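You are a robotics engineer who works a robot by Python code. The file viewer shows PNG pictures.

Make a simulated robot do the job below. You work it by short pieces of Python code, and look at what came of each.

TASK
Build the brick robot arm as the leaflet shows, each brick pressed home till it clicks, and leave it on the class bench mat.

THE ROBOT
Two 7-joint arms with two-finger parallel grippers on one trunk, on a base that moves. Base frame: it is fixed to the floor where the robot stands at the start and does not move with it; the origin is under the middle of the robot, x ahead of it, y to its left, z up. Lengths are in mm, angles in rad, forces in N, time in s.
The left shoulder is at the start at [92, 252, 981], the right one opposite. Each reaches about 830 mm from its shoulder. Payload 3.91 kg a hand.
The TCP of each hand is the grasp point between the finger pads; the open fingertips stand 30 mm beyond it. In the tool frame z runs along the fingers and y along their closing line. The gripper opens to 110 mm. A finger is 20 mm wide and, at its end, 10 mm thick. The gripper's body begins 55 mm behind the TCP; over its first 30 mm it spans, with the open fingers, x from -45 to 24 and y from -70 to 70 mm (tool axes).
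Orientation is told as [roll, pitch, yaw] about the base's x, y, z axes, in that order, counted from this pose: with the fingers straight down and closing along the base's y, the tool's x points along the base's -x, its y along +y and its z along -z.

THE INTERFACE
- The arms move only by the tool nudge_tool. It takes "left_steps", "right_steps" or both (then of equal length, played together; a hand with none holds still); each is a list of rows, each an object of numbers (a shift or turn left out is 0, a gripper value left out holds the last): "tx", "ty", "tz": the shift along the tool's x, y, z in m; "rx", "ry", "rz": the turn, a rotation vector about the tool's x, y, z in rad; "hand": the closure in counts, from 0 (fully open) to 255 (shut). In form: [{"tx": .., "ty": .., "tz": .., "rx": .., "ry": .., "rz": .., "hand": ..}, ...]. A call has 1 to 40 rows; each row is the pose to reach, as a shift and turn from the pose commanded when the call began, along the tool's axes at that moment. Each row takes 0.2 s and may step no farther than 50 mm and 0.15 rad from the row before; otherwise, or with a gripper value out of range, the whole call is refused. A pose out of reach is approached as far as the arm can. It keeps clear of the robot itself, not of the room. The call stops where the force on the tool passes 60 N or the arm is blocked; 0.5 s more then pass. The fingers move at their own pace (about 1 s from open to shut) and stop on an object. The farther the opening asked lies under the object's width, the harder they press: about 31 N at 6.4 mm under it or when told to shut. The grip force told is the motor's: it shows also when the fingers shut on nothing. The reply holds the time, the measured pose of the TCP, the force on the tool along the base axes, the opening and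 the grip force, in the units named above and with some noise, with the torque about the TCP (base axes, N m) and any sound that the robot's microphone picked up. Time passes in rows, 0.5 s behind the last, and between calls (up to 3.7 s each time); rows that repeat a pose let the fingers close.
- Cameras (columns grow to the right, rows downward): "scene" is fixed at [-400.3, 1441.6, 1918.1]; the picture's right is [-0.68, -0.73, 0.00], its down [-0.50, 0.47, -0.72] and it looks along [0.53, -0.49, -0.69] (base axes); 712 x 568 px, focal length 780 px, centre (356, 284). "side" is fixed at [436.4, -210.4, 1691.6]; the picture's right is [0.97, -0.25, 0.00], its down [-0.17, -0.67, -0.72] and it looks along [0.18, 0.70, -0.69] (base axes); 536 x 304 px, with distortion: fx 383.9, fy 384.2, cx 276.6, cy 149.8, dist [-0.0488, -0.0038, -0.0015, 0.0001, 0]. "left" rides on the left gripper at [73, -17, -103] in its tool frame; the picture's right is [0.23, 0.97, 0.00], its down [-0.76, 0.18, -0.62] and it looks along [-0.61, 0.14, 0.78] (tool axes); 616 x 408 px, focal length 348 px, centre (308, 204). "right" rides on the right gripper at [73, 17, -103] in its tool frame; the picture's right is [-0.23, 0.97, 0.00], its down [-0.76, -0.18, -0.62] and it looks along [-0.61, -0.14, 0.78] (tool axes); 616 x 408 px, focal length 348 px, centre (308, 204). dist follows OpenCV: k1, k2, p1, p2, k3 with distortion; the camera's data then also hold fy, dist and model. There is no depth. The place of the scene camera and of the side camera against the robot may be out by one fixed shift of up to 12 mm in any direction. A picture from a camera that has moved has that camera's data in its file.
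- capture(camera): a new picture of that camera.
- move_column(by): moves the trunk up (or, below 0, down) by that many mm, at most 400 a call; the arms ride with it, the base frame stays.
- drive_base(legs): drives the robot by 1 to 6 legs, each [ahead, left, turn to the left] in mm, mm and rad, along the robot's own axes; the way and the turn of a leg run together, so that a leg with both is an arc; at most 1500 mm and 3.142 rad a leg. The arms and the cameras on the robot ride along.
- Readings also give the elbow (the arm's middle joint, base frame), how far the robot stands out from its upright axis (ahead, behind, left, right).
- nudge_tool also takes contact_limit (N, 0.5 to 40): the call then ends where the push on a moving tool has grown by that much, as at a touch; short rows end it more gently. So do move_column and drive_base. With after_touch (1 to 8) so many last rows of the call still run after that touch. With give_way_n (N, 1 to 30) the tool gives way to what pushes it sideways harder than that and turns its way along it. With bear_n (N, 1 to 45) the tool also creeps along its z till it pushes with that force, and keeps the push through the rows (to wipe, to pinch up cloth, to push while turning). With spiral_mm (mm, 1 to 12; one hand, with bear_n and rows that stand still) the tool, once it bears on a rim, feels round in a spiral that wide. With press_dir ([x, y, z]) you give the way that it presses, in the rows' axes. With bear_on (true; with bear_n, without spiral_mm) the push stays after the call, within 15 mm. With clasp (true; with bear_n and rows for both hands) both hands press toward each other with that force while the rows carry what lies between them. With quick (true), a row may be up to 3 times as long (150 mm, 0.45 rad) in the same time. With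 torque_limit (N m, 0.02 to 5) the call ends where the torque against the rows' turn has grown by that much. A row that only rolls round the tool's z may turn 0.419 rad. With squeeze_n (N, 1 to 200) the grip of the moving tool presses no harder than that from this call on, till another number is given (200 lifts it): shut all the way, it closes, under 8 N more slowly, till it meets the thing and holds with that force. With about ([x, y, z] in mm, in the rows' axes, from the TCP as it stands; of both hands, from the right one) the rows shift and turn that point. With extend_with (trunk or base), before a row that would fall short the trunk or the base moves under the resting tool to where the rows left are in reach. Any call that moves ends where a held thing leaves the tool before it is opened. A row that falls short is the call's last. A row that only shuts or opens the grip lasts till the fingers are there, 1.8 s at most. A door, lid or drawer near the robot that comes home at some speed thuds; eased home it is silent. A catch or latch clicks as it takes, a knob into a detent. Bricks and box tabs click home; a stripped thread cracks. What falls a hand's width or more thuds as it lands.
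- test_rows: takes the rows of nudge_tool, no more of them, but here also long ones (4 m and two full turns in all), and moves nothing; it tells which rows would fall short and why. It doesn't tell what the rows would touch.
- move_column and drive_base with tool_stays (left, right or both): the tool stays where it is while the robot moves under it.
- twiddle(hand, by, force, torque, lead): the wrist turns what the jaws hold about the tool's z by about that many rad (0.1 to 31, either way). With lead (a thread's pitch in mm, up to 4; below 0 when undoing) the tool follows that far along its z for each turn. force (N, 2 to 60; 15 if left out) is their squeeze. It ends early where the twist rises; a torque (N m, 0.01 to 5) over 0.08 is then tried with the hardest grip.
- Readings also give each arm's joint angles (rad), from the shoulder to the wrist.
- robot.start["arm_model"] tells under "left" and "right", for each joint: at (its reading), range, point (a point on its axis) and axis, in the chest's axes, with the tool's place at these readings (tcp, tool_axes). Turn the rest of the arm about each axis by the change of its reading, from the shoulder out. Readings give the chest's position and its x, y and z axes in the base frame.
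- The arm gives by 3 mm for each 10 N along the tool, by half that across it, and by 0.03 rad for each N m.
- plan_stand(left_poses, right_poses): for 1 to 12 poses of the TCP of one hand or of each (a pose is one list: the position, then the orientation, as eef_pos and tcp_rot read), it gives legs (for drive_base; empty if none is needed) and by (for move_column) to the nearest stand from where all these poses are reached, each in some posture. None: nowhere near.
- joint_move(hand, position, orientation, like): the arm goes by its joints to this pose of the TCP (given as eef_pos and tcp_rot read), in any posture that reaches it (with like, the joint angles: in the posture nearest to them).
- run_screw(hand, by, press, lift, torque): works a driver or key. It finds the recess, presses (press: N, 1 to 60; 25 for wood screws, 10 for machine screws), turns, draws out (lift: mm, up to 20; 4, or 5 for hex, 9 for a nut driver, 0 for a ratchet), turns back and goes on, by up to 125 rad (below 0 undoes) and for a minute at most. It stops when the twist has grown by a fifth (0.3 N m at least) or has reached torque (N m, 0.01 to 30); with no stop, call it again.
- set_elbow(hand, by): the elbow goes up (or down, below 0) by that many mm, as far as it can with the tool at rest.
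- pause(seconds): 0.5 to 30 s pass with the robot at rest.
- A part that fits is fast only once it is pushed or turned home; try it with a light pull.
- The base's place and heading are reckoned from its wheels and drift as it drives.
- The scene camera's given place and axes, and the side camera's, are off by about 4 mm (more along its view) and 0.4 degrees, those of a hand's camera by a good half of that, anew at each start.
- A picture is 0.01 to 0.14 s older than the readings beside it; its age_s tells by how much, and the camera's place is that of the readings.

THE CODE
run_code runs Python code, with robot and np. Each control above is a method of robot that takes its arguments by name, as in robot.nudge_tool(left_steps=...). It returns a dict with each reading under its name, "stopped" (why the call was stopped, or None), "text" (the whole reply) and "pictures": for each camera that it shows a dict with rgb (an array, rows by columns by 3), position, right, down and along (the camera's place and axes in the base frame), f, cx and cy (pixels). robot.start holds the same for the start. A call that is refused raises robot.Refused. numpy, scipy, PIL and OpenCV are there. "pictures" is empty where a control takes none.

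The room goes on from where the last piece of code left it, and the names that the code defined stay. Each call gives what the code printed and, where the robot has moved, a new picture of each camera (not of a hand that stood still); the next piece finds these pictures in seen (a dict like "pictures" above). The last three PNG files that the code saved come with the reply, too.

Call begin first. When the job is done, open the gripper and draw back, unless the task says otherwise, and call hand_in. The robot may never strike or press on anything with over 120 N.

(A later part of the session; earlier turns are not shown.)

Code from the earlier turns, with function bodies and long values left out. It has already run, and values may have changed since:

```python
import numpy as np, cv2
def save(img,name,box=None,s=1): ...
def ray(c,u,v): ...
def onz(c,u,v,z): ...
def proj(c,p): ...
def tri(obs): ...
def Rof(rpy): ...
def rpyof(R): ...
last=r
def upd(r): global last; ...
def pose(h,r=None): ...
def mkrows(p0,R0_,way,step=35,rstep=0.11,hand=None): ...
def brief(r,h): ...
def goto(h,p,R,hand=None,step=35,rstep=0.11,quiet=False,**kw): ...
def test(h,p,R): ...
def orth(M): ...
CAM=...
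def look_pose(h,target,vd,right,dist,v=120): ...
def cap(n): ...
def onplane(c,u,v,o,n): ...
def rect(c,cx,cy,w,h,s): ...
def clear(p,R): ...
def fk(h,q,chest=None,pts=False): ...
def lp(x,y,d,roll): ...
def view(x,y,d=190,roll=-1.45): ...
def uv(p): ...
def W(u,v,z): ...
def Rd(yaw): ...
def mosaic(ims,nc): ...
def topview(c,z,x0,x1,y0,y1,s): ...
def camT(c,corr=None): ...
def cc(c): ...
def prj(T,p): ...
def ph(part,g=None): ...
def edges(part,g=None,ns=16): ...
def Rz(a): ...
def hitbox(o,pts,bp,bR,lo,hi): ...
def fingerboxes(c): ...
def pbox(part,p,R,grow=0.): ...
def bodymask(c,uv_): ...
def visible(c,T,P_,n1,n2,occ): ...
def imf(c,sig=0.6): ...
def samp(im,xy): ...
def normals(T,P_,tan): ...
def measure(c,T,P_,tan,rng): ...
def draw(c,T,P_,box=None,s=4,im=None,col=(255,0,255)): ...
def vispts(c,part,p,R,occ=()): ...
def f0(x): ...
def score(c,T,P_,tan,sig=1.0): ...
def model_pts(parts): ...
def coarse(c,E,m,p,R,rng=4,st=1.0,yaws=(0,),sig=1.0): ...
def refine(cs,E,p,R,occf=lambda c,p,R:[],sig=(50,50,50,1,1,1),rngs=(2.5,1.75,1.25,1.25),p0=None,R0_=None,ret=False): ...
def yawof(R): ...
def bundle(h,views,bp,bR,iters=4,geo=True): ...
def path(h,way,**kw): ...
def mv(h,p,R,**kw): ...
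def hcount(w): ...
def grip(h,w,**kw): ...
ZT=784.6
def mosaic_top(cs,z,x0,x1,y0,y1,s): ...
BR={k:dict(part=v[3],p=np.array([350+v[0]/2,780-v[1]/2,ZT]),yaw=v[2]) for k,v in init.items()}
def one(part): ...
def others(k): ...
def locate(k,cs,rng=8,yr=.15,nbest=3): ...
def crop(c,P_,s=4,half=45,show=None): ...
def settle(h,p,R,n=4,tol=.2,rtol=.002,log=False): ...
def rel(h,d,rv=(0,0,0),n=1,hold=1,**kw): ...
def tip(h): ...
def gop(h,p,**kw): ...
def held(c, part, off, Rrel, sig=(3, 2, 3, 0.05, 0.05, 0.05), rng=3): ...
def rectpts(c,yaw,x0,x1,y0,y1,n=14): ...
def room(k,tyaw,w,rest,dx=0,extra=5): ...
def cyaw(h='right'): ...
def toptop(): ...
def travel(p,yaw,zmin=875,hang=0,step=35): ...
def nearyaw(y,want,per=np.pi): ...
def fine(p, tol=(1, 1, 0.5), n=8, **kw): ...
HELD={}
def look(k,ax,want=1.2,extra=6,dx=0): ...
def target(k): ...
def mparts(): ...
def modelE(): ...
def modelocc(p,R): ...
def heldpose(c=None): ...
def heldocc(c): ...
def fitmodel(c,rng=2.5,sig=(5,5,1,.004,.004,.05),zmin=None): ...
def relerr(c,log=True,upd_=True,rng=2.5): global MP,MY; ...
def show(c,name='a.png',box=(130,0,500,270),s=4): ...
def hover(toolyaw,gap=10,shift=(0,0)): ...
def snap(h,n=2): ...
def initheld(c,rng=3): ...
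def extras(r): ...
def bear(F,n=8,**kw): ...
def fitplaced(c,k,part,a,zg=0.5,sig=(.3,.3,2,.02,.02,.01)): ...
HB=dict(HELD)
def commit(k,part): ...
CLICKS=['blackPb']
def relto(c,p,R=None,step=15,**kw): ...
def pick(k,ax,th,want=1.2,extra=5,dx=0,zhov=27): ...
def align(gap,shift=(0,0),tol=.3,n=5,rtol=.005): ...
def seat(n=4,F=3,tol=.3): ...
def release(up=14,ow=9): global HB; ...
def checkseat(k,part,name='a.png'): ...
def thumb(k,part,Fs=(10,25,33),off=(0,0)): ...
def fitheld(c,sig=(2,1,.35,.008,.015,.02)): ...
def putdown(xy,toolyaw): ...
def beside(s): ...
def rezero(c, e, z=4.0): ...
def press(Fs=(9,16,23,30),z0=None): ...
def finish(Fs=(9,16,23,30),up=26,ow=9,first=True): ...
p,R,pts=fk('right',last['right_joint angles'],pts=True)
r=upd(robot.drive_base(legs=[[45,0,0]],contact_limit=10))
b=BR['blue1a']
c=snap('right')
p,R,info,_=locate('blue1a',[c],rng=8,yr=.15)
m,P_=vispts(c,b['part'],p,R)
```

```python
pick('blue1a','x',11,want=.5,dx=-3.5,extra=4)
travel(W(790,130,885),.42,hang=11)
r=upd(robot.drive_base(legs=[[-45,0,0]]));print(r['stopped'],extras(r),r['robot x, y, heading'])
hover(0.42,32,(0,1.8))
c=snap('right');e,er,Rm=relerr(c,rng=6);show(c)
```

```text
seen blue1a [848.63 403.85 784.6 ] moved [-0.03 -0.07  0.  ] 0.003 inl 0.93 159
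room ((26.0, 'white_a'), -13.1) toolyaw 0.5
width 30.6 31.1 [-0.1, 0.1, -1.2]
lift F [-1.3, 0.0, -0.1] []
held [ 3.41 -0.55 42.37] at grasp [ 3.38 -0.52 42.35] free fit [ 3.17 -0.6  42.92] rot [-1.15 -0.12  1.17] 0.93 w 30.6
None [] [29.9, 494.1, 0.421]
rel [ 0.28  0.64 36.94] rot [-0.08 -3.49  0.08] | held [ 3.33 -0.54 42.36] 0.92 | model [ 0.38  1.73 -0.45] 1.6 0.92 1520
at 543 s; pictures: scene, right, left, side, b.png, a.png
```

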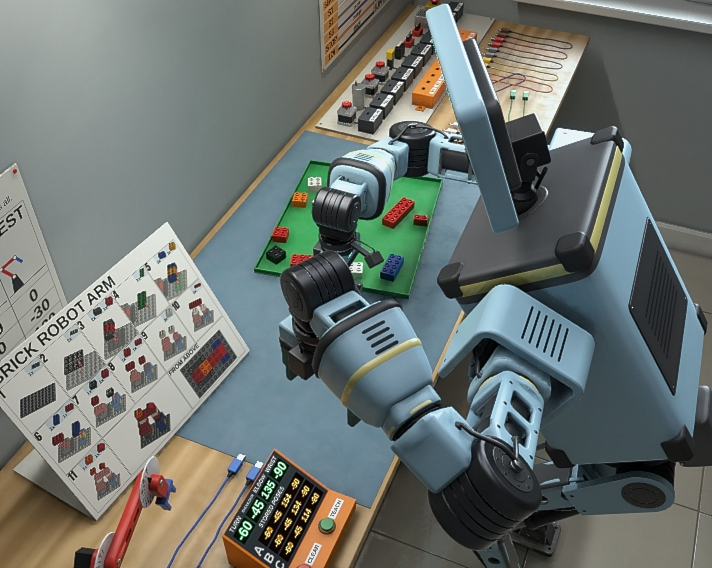

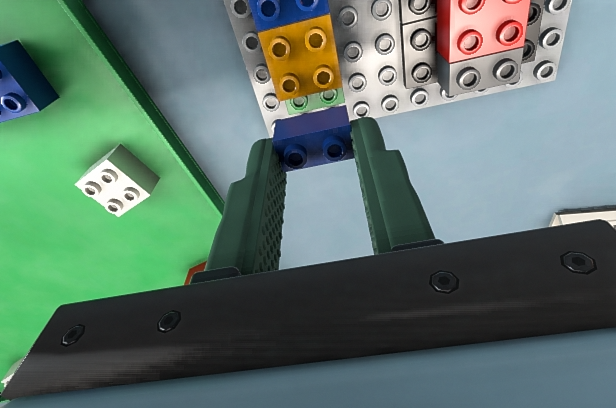

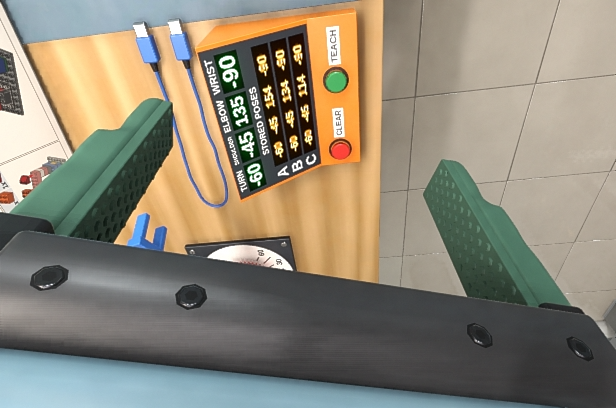

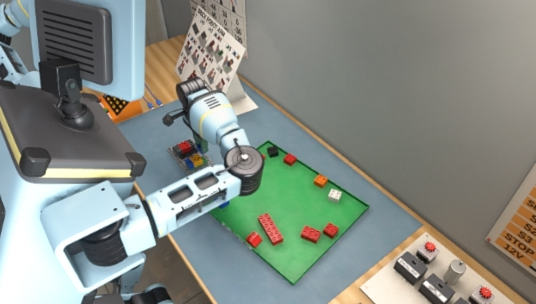

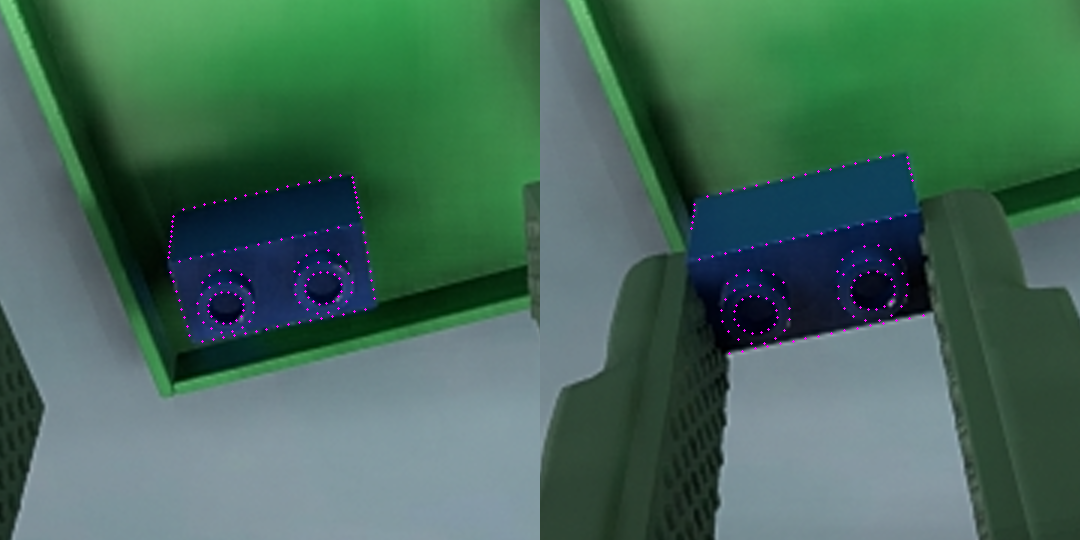

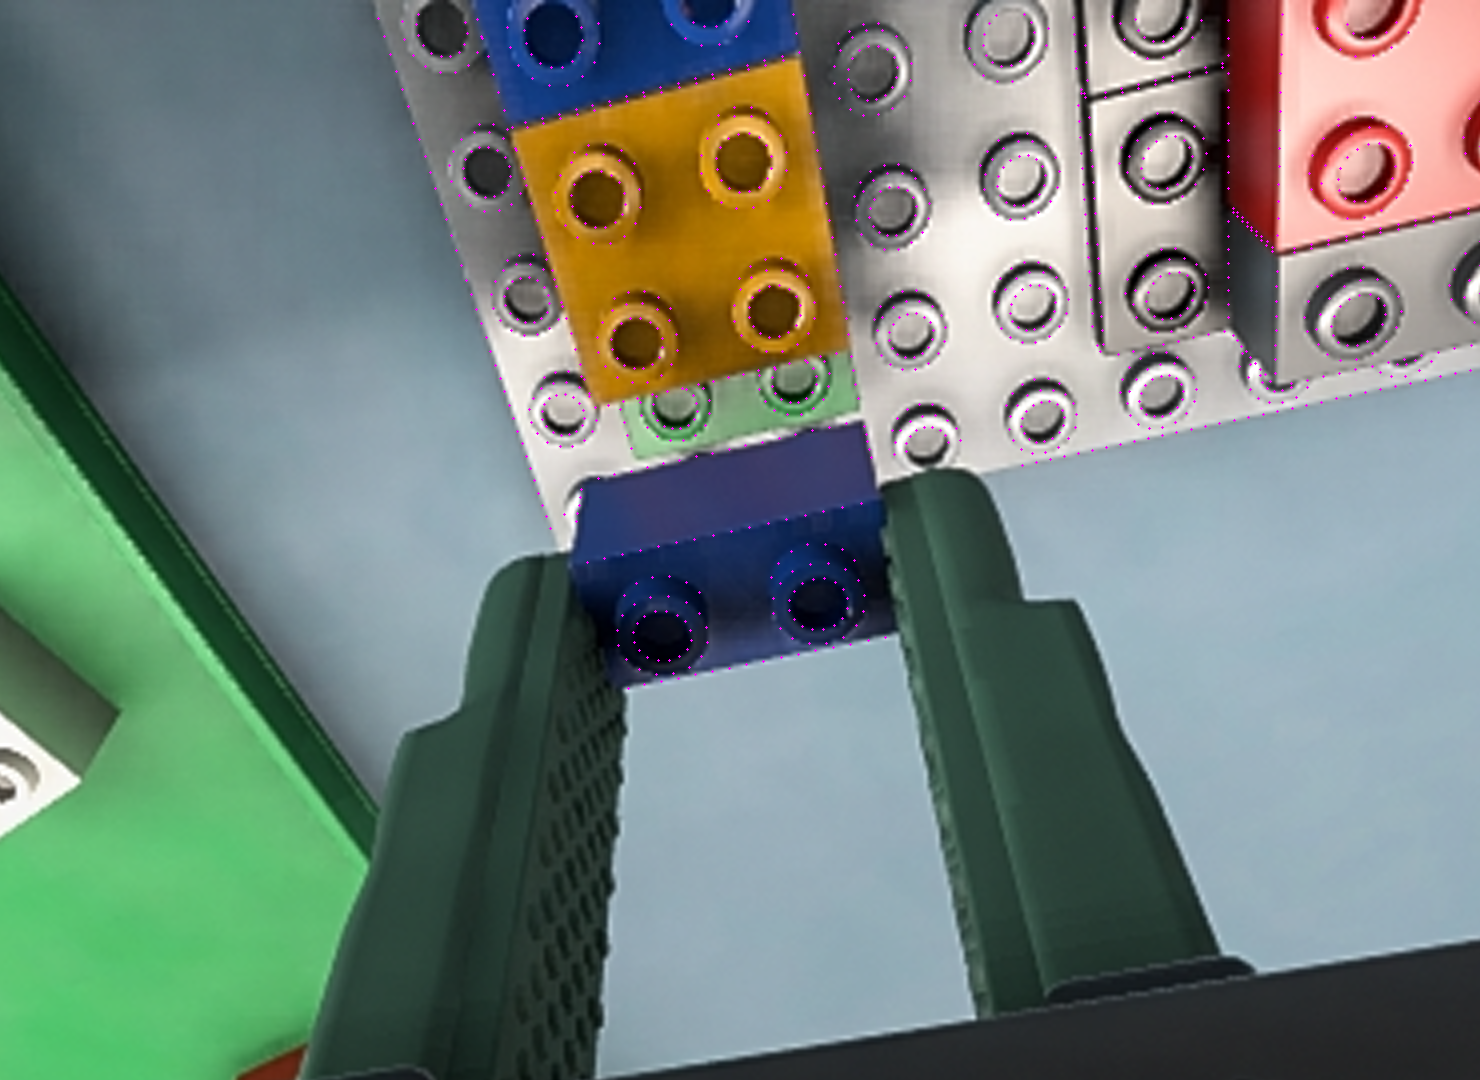

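```python
c,e,er=align(19,(0,1.8),tol=.6,n=4);assert e[1]>.7,e
r=rel('right',(0,0,-9),n=4,contact_limit=3);print(extras(r))
c,e,er=align(2.0,(0,.7),tol=.6,n=3)
assert e[2]<9
print(finish((8,13,18)))
```

```text
rel [ 0.31  0.79 37.03] rot [ 0.48 -3.81 -0.56] | held [ 3.32 -0.53 42.37] 0.89 | model [-0.13 -0.03 -0.53] 0.1 0.92 1513
rel [-0.07  0.95 23.04] rot [ 1.25 -4.61  0.14] | held [ 3.32 -0.53 42.36] 0.92 | model [ 0.5  -1.6   0.49] -0.1 0.92 1469
rel [-0.42  1.88 23.03] rot [ 0.37 -4.13 -0.31] | held [ 3.33 -0.54 42.36] 0.92 | model [-0.44 -0.51  0.46] -0.1 0.91 1463
[]
rel [-0.33  2.86 13.84] rot [-2.09 -3.49  0.92] | held [ 3.43 -0.53 42.35] 0.91 | model [ 0.31  1.12 -0.19] -0.0 0.92 1424
rel [0.51 0.09 5.39] rot [ 0.14 -5.46  0.29] | held [ 3.45 -0.59 42.34] 0.84 | model [-0.65 -1.08  0.02] -1.6 0.91 1449
rel [0.03 0.98 6.39] rot [-0.58 -5.    1.59] | held [ 3.43 -0.59 42.35] 0.87 | model [ 0.2   1.35 -0.33] -0.2 0.91 1465
bear 3 F [0.0, -0.7, 2.7] z 838.9 w 30.6 []
rel [0.19 0.45 2.09] rot [ 0.9  -4.79 -2.04] | held [ 3.46 -0.58 42.34] 0.88 | model [ 0.33 -1.33  1.35] 3.8 0.89 1443
bear 8 F [0.0, -0.3, 8.3] z 834.9 w 30.6 ['heard: click']
rel [ 0.19  0.46 -0.84] rot [ 1.88 -4.79 -2.33] | held [ 3.48 -0.6  42.33] 0.76 | model [0.88 0.21 0.71] 0.3 0.91 1413
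CLICK
bear 1.5 F [0.1, 0.1, 2.9] z 835.0 w 30.6 []
open 39.4 [0.1, 0.1, 1.0] []
seat blue1a [-0. -0. -0.] [ 3.   -1.64  0.39] 0.74
True
at 559 s; pictures: scene, right, side, a.png
```

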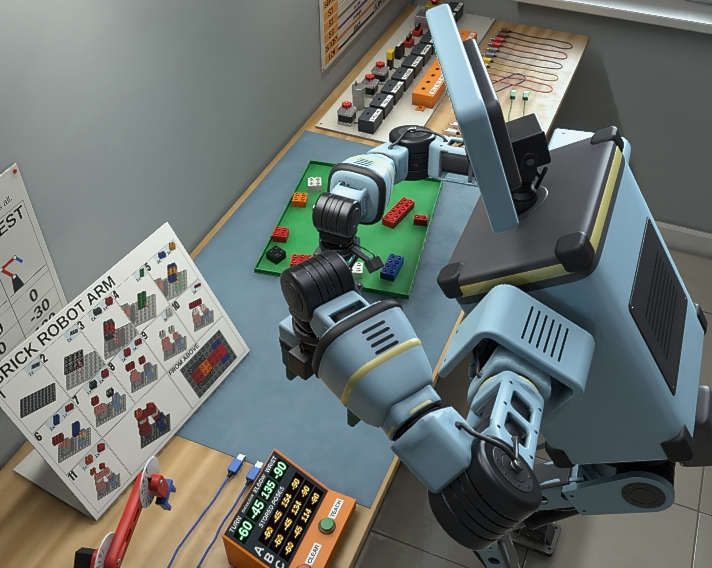

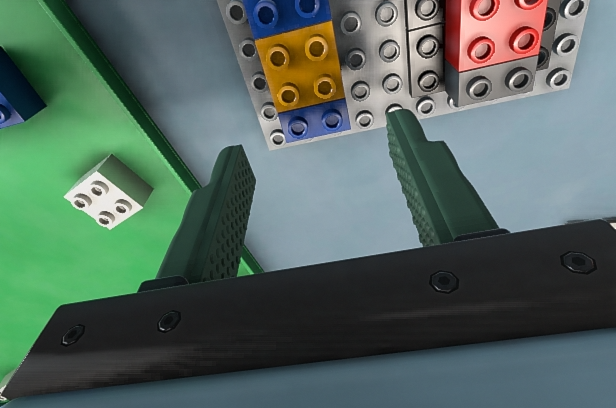

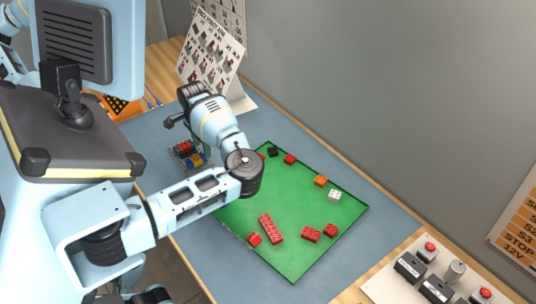

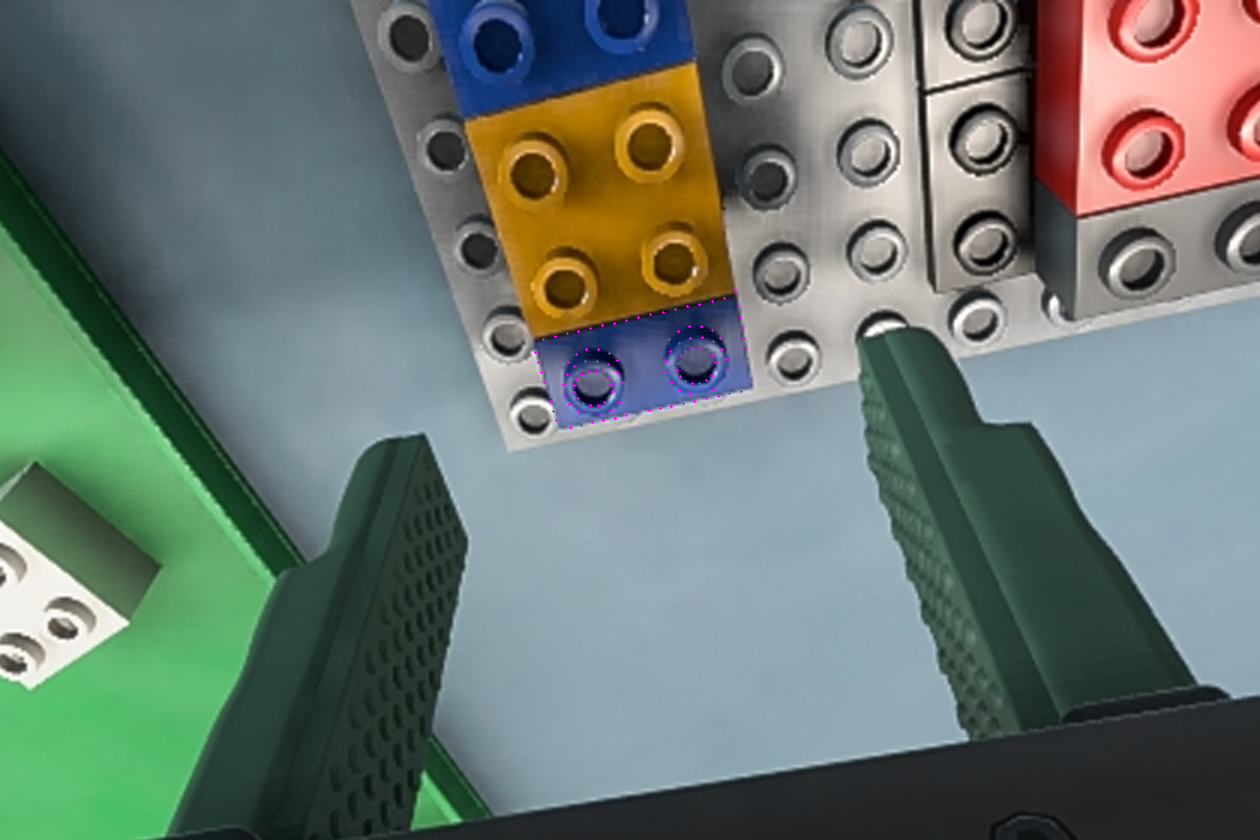

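```python
pick('red3b','y',7.5,want=.73,dx=7)
hover(1.99,8)
c,e,er=align(2.5,tol=.6,n=4);show(c)
```

```text
seen red3b [600.25 661.58 784.53] moved [ 0.69  1.01 -0.07] 0.001 inl 0.85 343
room ((33.0, 'black2'), 10.3) toolyaw 0.73
width 30.7 30.9 [0.0, -0.5, -0.2]
lift F [0.6, 0.0, 0.7] []
held [-7.56 -0.49 38.07] at grasp [-7.62 -0.51 38.16] free fit [-7.37 -0.46 37.74] rot [-0.14 -6.85 -1.31] 0.92 w 30.7
rel [-0.69  0.42 12.82] rot [4.02 2.34 1.65] | held [-7.48 -0.51 38.1 ] 0.88 | model [-1.35  0.71 -0.21] 2.2 0.91 955
rel [-0.03  0.52  5.11] rot [3.29 2.94 1.55] | held [-7.47 -0.5  38.08] 0.89 | model [ 1.29 -0.44 -0.41] -0.8 0.88 936
rel [ 0.42 -0.38  7.28] rot [2.53 2.99 0.64] | held [-7.46 -0.46 38.07] 0.9 | model [-0.76  1.25 -0.6 ] -2.5 0.9 947
at 579 s; pictures: scene, right, side, b.png, a.png
```

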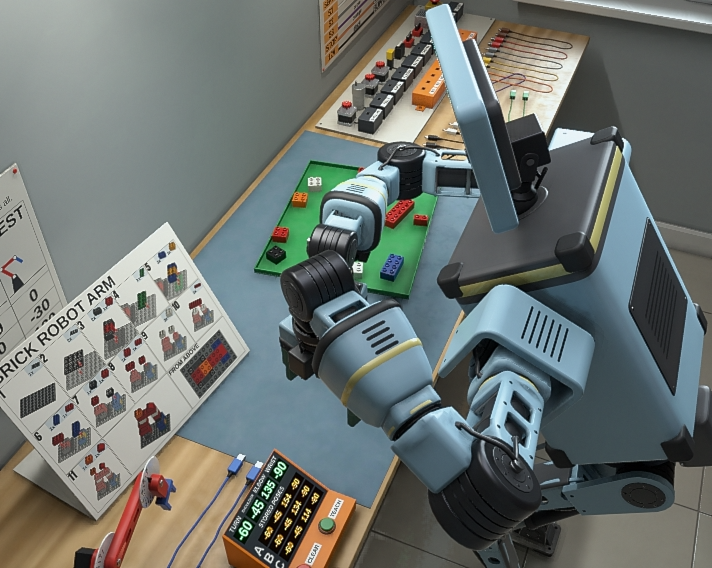

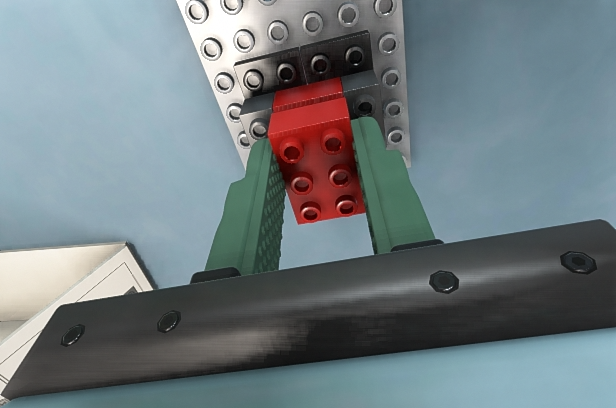

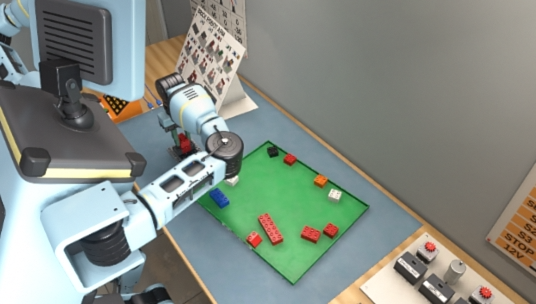

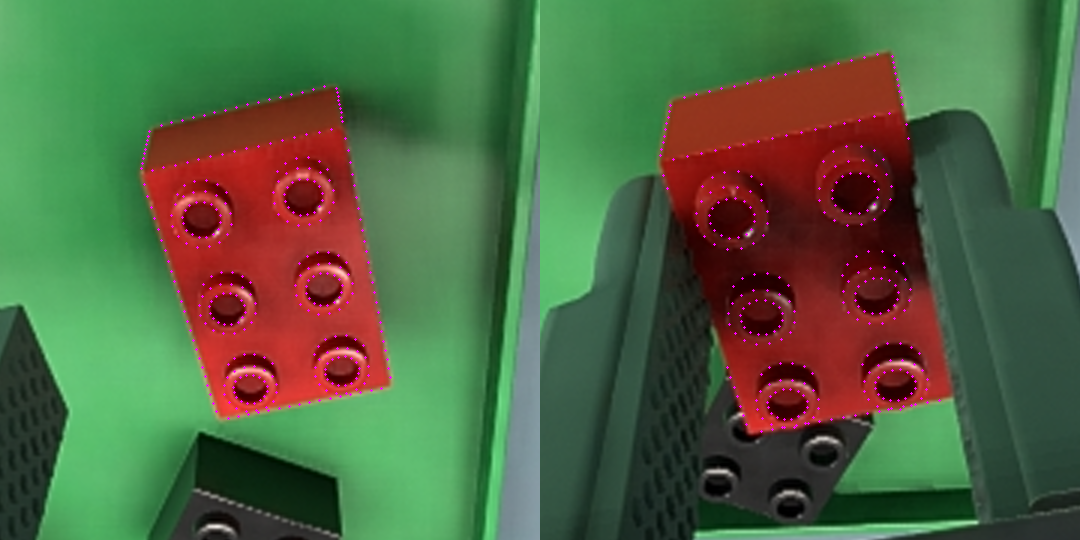

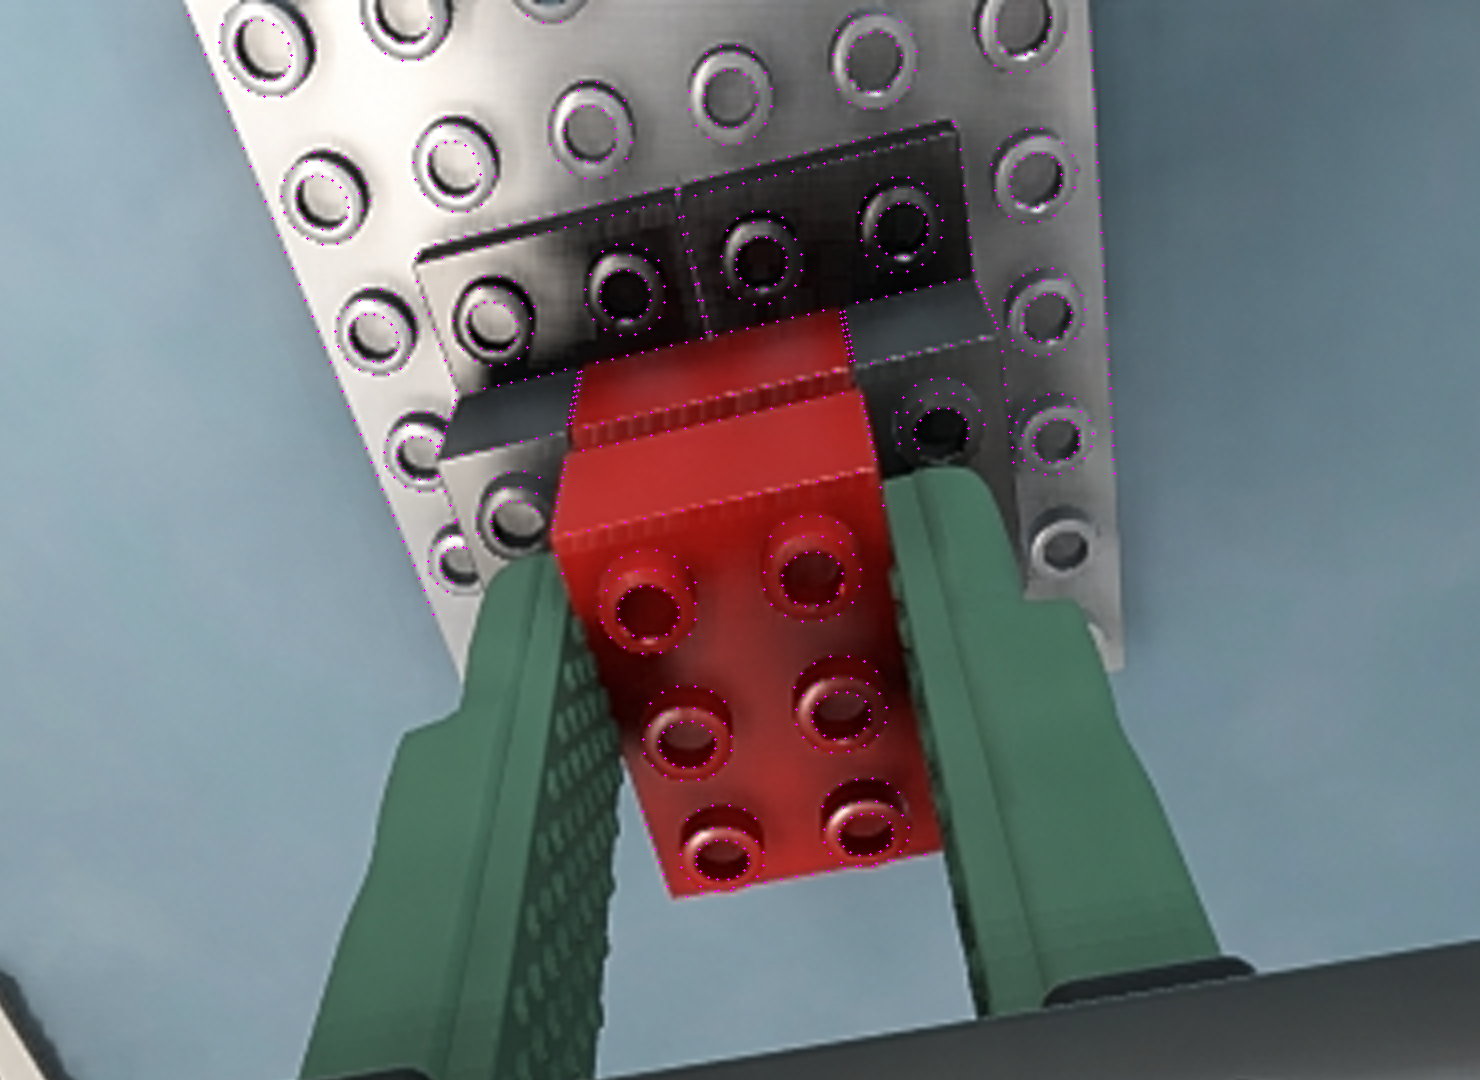

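```python
print(finish())
```

```text
bear 3 F [0.7, 0.5, 3.9] z 856.0 w 30.7 []
rel [ 0.22 -0.48  3.56] rot [2.64 5.57 1.24] | held [-7.47 -0.47 38.08] 0.88 | model [-0.69 -0.23 -1.12] -0.4 0.92 926
slide [0.0, 0.7, 2.4] []
rel [-0.3   0.12  2.89] rot [ 2.93  4.12 -1.77] | held [-7.45 -0.47 38.07] 0.88 | model [-0.09 -0.57 -1.05] 2.7 0.91 942
bear 9 F [0.5, -0.9, 9.0] z 854.4 w 30.7 []
rel [-0.38  0.11  2.38] rot [ 4.39  4.04 -1.39] | held [-7.47 -0.47 38.08] 0.87 | model [ 0.52  0.31 -0.24] 1.1 0.9 920
bear 16 F [0.6, -1.0, 14.9] z 850.8 w 30.7 ['heard: click']
rel [-0.48  0.12 -0.53] rot [ 3.07  3.25 -1.93] | held [-7.56 -0.46 38.13] 0.88 | model [-0.59 -0.78 -0.68] 1.1 0.92 912
CLICK
bear 1.5 F [0.7, -0.2, 2.5] z 850.8 w 30.7 []
open 39.3 [0.4, 0.2, 0.2] []
seat red3b [ 0.   -0.    0.02] [-1.32  2.95 -0.95] 0.9
True
at 592 s; pictures: scene, right, side, a.png
```

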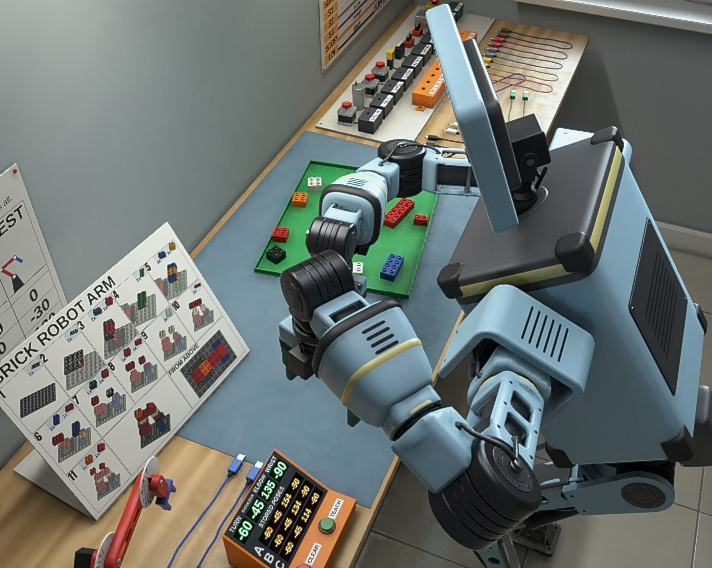

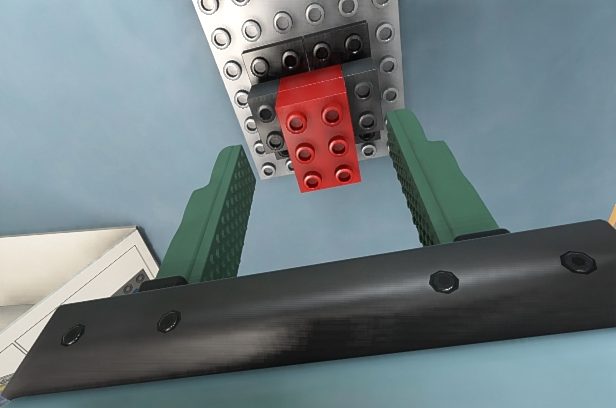

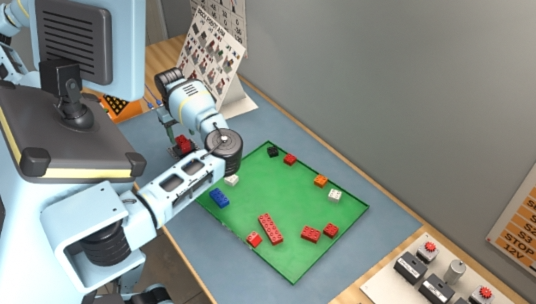

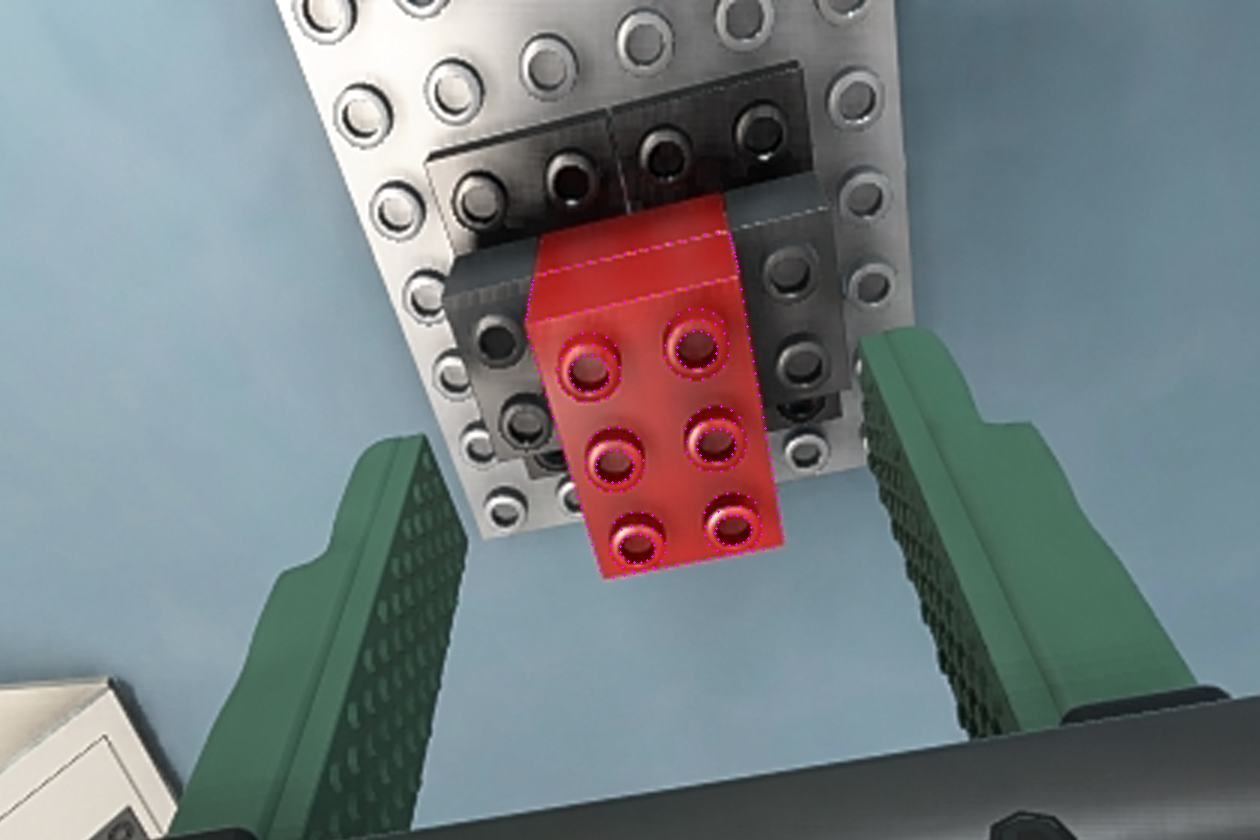

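```python
pick('blue4','y',7.5,want=2.0)
hover(0.42,8)
c,e,er=align(2.5,tol=.6,n=4);assert np.linalg.norm(e[:2])<2
print(finish((10,20,28,35)))
```

```text
seen blue4 [455.78 532.73 784.53] moved [ 0.96  1.6  -0.07] -0.002 inl 0.88 436
room ((27.4, 'white_b'), 16.3) toolyaw 2.0
width 30.7 30.6 [0.4, 0.3, 0.3]
lift F [0.8, 0.0, -0.2] []
held [ 0.16 -0.44 35.29] at grasp [ 0.24 -0.44 35.26] free fit [ 0.11 -0.41 35.34] rot [-1.23  4.74  1.68] 0.93 w 30.4
rel [-0.27 -0.74 12.25] rot [0.75 0.13 6.66] | held [ 0.21 -0.45 35.3 ] 0.9 | model [-1.42  0.43 -0.42] -0.5 0.92 1582
rel [ 0.08 -0.44  6.28] rot [ 1.54 -0.96 -2.44] | held [ 0.23 -0.45 35.3 ] 0.91 | model [ 1.76 -0.67 -0.97] -1.1 0.91 1555
bear 3 F [0.2, -0.3, 3.0] z 852.2 w 30.4 []
rel [0.13 0.05 3.33] rot [2.95 0.27 0.85] | held [ 0.24 -0.45 35.29] 0.9 | model [-0.66  0.48 -0.12] -0.8 0.89 1523
bear 10 F [0.1, -1.6, 8.4] z 851.9 w 30.4 []
rel [0.11 0.04 3.  ] rot [3.43 0.84 0.96] | held [ 0.25 -0.44 35.28] 0.9 | model [-0.03 -0.   -0.03] -0.2 0.9 1519
bear 20 F [0.4, -1.4, 19.8] z 851.9 w 30.4 []
rel [0.09 0.07 2.4 ] rot [5.16 1.69 1.09] | held [ 0.25 -0.45 35.28] 0.89 | model [ 0.13  0.07 -1.2 ] -0.3 0.91 1517
bear 28 F [0.9, -3.2, 28.4] z 848.0 w 30.4 ['heard: click']
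rel [ 0.07  0.06 -0.11] rot [3.97 1.54 1.22] | held [ 0.27 -0.45 35.27] 0.9 | model [-0.97  0.84 -0.65] 0.1 0.91 1497
CLICK
bear 1.5 F [1.2, -0.1, 0.1] z 848.1 w 30.4 []
open 39.4 [0.1, 0.8, 0.1] []
seat blue4 [ 0.   -0.    0.04] [3.71 5.33 1.51] 0.93
True
at 624 s; pictures: scene, right, side, b.png, a.png
```

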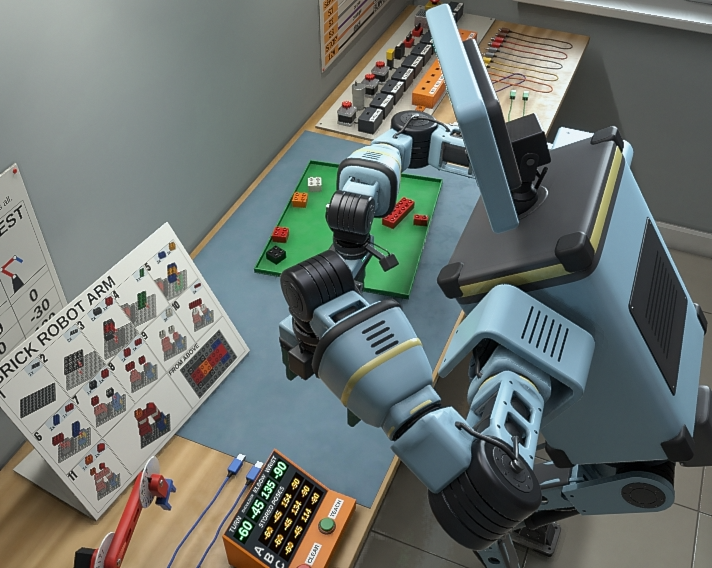

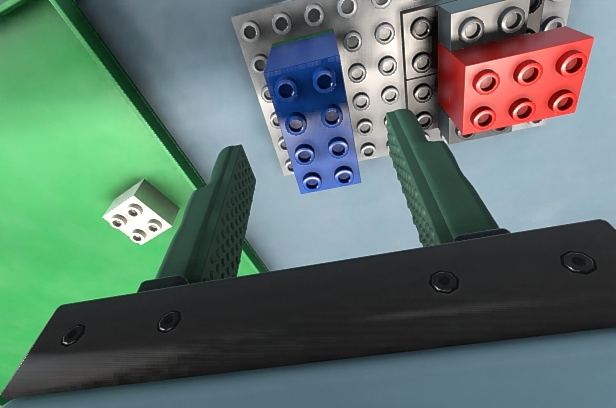

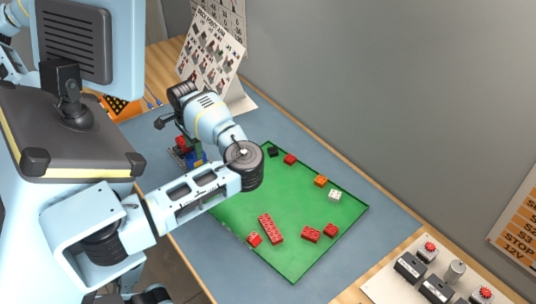

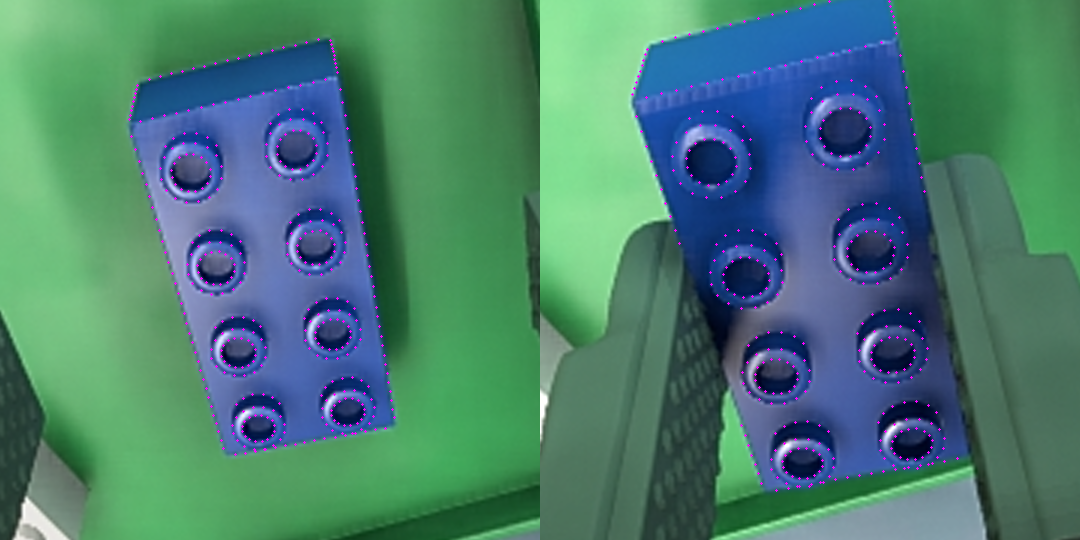

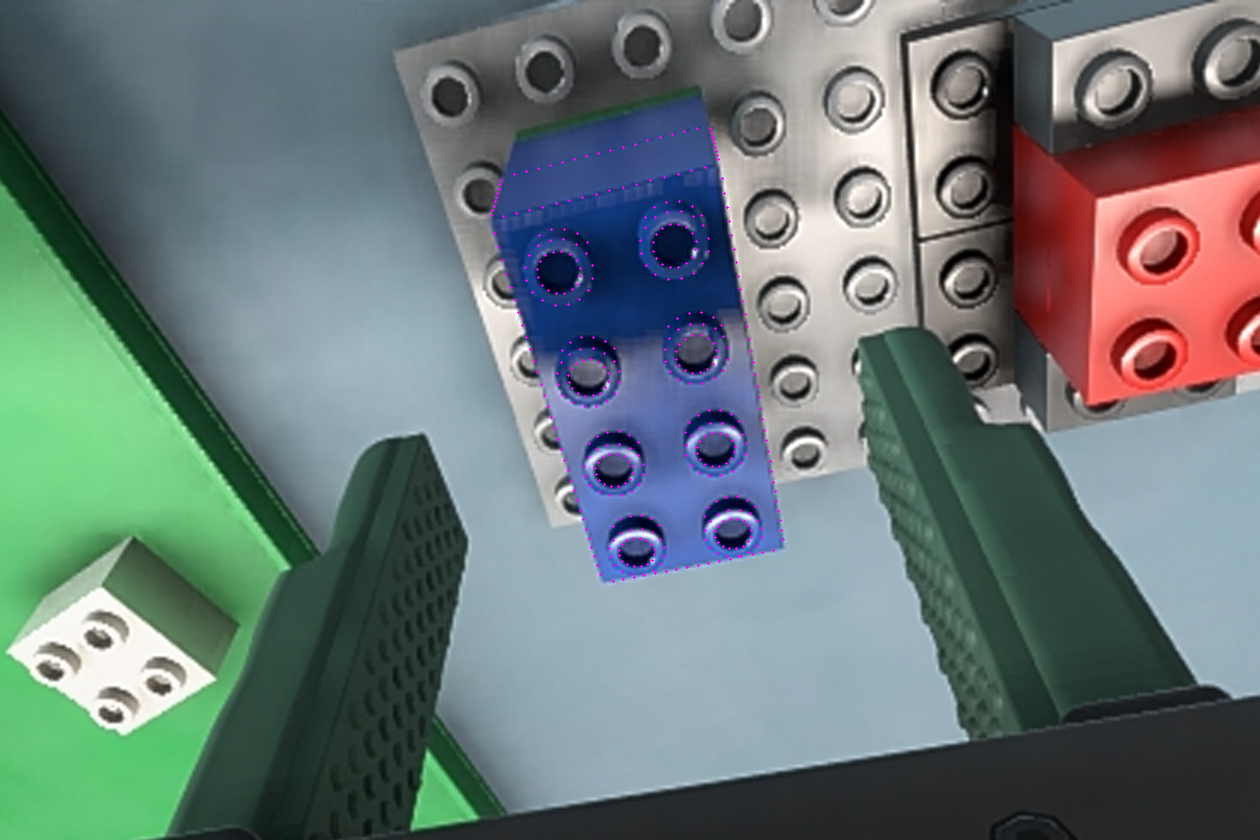

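```python
def simple(k,ax,want,pyaw=.42,th=7.5,dx=0,Fs=(9,16,23,30),extra=5):
    pick(k,ax,th,want=want,dx=dx,extra=extra)
    hover(pyaw,8)
    c,e,er=align(2.5,tol=.6,n=4);assert np.linalg.norm(e[:2])<2
    ok=finish(Fs);print(k,ok,last['right_joint angles'],last['right_elbow'],last['chest position']);return ok
simple('red2b','y',.65)
```

```text
seen red2b [705.44 633.81 784.58] moved [ 1.26 -1.03 -0.02] -0.001 inl 0.92 251
room ((14.9, 'black2'), 5.7) toolyaw 0.65
width 30.6 31.5 [-0.1, -0.3, 0.8]
lift F [-1.2, 0.1, -0.5] []
held [ 0.53 -0.51 37.43] at grasp [ 0.56 -0.52 37.37] free fit [ 0.35 -0.52 37.79] rot [ 0.19 -0.5   9.36] 0.95 w 30.6
rel [-1.67 -1.73 12.4 ] rot [-0.28 -1.45 10.73] | held [ 0.61 -0.48 37.37] 0.86 | model [1.85 0.03 0.27] -0.4 0.92 2077
rel [-0.75 -0.05  6.61] rot [-2.67  3.69 -3.1 ] | held [ 0.6  -0.49 37.37] 0.87 | model [-1.24 -1.   -0.03] -1.4 0.92 2031
rel [0.22 0.41 6.54] rot [-2.39  3.69 -3.84] | held [ 0.6  -0.47 37.37] 0.89 | model [ 1.16  0.16 -0.59] -1.4 0.92 2015
bear 3 F [0.5, -0.8, 4.4] z 873.0 w 30.6 []
rel [0.01 0.1  2.96] rot [-2.2   3.72 -3.35] | held [ 0.62 -0.46 37.37] 0.88 | model [ 1.57  0.3  -0.63] 1.7 0.93 2000
bear 9 F [0.2, -0.8, 8.3] z 872.6 w 30.6 []
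rel [-0.01  0.09  2.63] rot [-1.54  4.06 -2.67] | held [ 0.63 -0.47 37.37] 0.88 | model [-0.01  0.04 -0.53] 0.1 0.93 1995
bear 16 F [1.5, -1.3, 15.0] z 869.9 w 30.6 ['heard: click']
rel [-0.01  0.06 -0.27] rot [ 0.72  3.98 -3.09] | held [ 0.65 -0.48 37.35] 0.9 | model [-2.01 -0.38  0.92] -2.0 0.93 1987
CLICK
bear 1.5 F [-0.6, -0.3, 0.9] z 869.9 w 30.6 []
open 39.4 [0.2, -0.8, -0.5] []
seat red2b [-0.   -0.   -0.08] [ 2.52  2.86 -0.07] 0.92
red2b True [2.197, -0.096, -1.44, 1.508, 1.592, -1.696, 1.632] [481.7, 484.2, 1043.3] [91.8, 519.4, 1042.4]
at 655 s; pictures: scene, right, side, b.png, a.png
```

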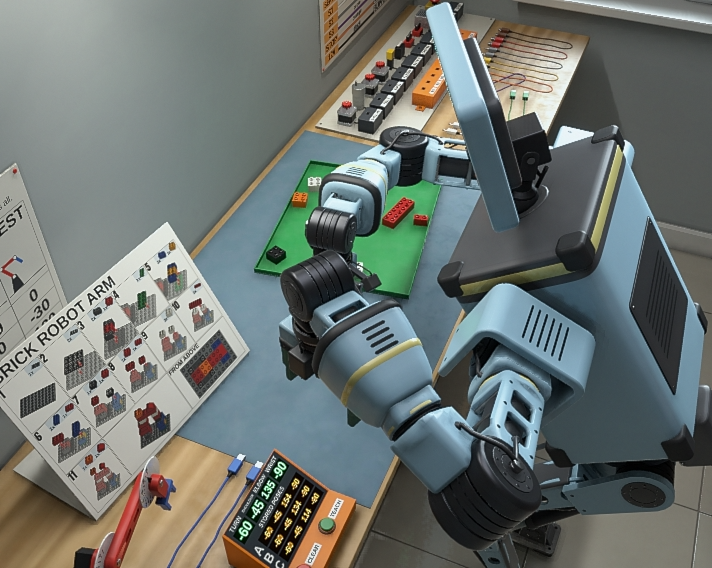

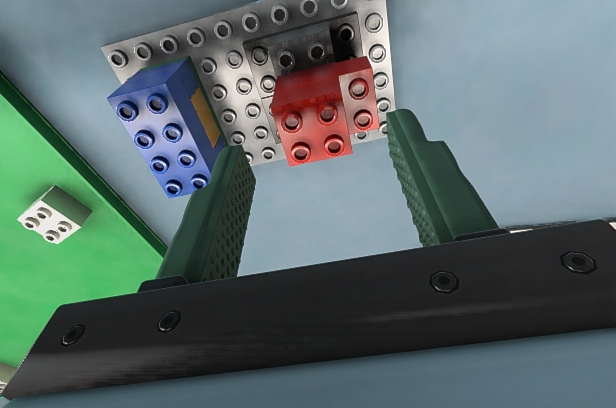

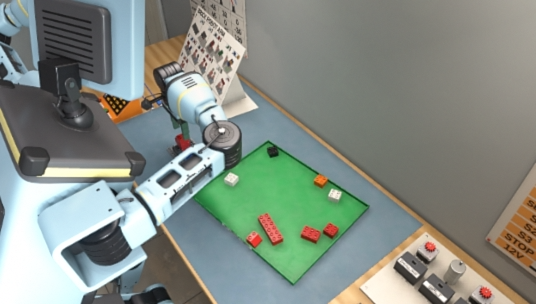

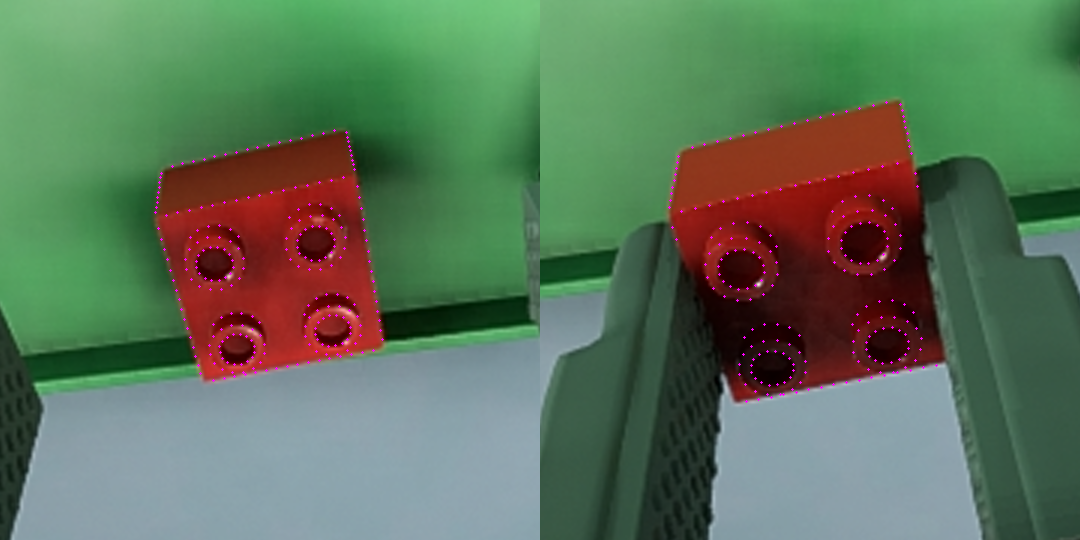

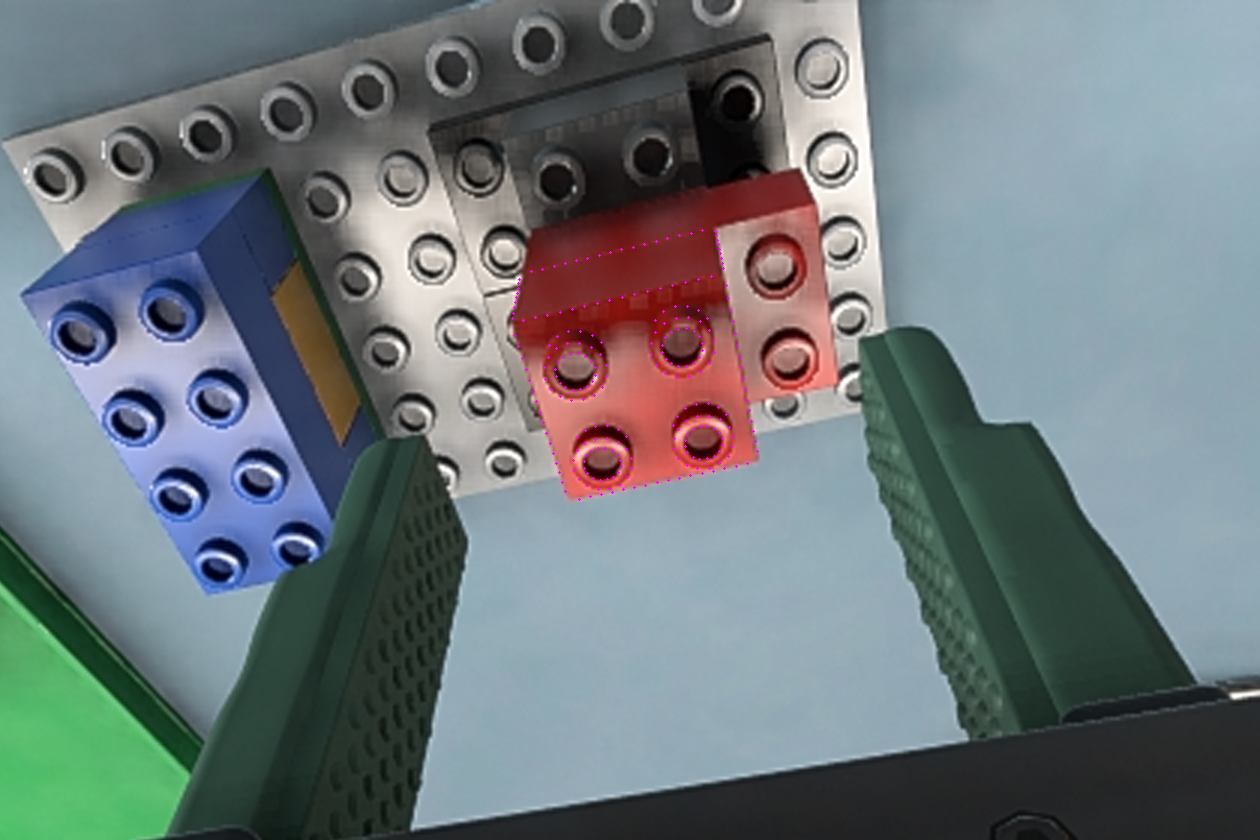

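```python
simple('black2','y',.1)
```

```text
seen black2 [661.02 685.23 784.54] moved [ 2.32 -0.21 -0.06] -0.003 inl 0.89 251
room ((99, ''), 5.0) toolyaw 0.1
width 30.4 30.8 [1.2, -0.4, -0.9]
lift F [0.7, -0.5, -0.6] []
held [-1.54 -0.49 37.18] at grasp [-1.53 -0.49 37.13] free fit [-1.68 -0.55 37.46] rot [-0.5   0.75  3.85] 0.92 w 30.4
rel [-0.9  -1.11 14.03] rot [ 4.53 -2.18 10.08] | held [-1.51 -0.48 37.15] 0.92 | model [-0.93 -0.04  0.59] 2.0 0.91 1792
rel [-1.23 -0.05  6.  ] rot [ 1.16  6.01 -4.96] | held [-1.51 -0.48 37.15] 0.9 | model [ 0.83 -0.22 -0.06] -0.3 0.89 1748
rel [-0.25  0.45  7.03] rot [ 0.41  6.07 -5.18] | held [-1.49 -0.48 37.15] 0.89 | model [-0.21  1.43 -0.47] -2.1 0.91 1749
rel [-0.11  0.31  6.97] rot [-1.85 -1.33  1.42] | held [-1.51 -0.48 37.16] 0.91 | model [-0.37 -1.49  0.34] 0.9 0.91 1759
bear 3 F [-0.3, 0.0, 2.7] z 872.8 w 30.4 []
rel [0.08 0.33 2.72] rot [-0.19 -0.16  1.28] | held [-1.54 -0.47 37.17] 0.9 | model [0.06 1.36 0.66] 0.6 0.9 1757
bear 9 F [0.5, -0.7, 9.6] z 872.4 w 30.4 []
rel [0.07 0.35 2.36] rot [1.27 0.66 1.52] | held [-1.55 -0.48 37.17] 0.92 | model [-0.04 -0.06  0.62] 0.0 0.9 1755
bear 16 F [0.5, -1.9, 15.5] z 869.6 w 30.4 ['heard: click']
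rel [ 0.06  0.4  -0.49] rot [3.02 0.55 1.76] | held [-1.57 -0.48 37.17] 0.89 | model [-0.18 -0.51  0.45] -0.3 0.91 1754
CLICK
bear 1.5 F [-0.5, 0.0, 3.0] z 869.7 w 30.4 []
open 39.5 [-0.1, -0.1, 0.3] []
seat black2 [0.   0.   0.06] [2.15 0.83 1.44] 0.92
black2 True [2.187, 0.143, -1.408, 1.78, 1.621, -1.726, 1.66] [522.3, 418.2, 1036.6] [91.0, 520.5, 1034.6]
at 688 s; pictures: scene, right, side, b.png, a.png
```

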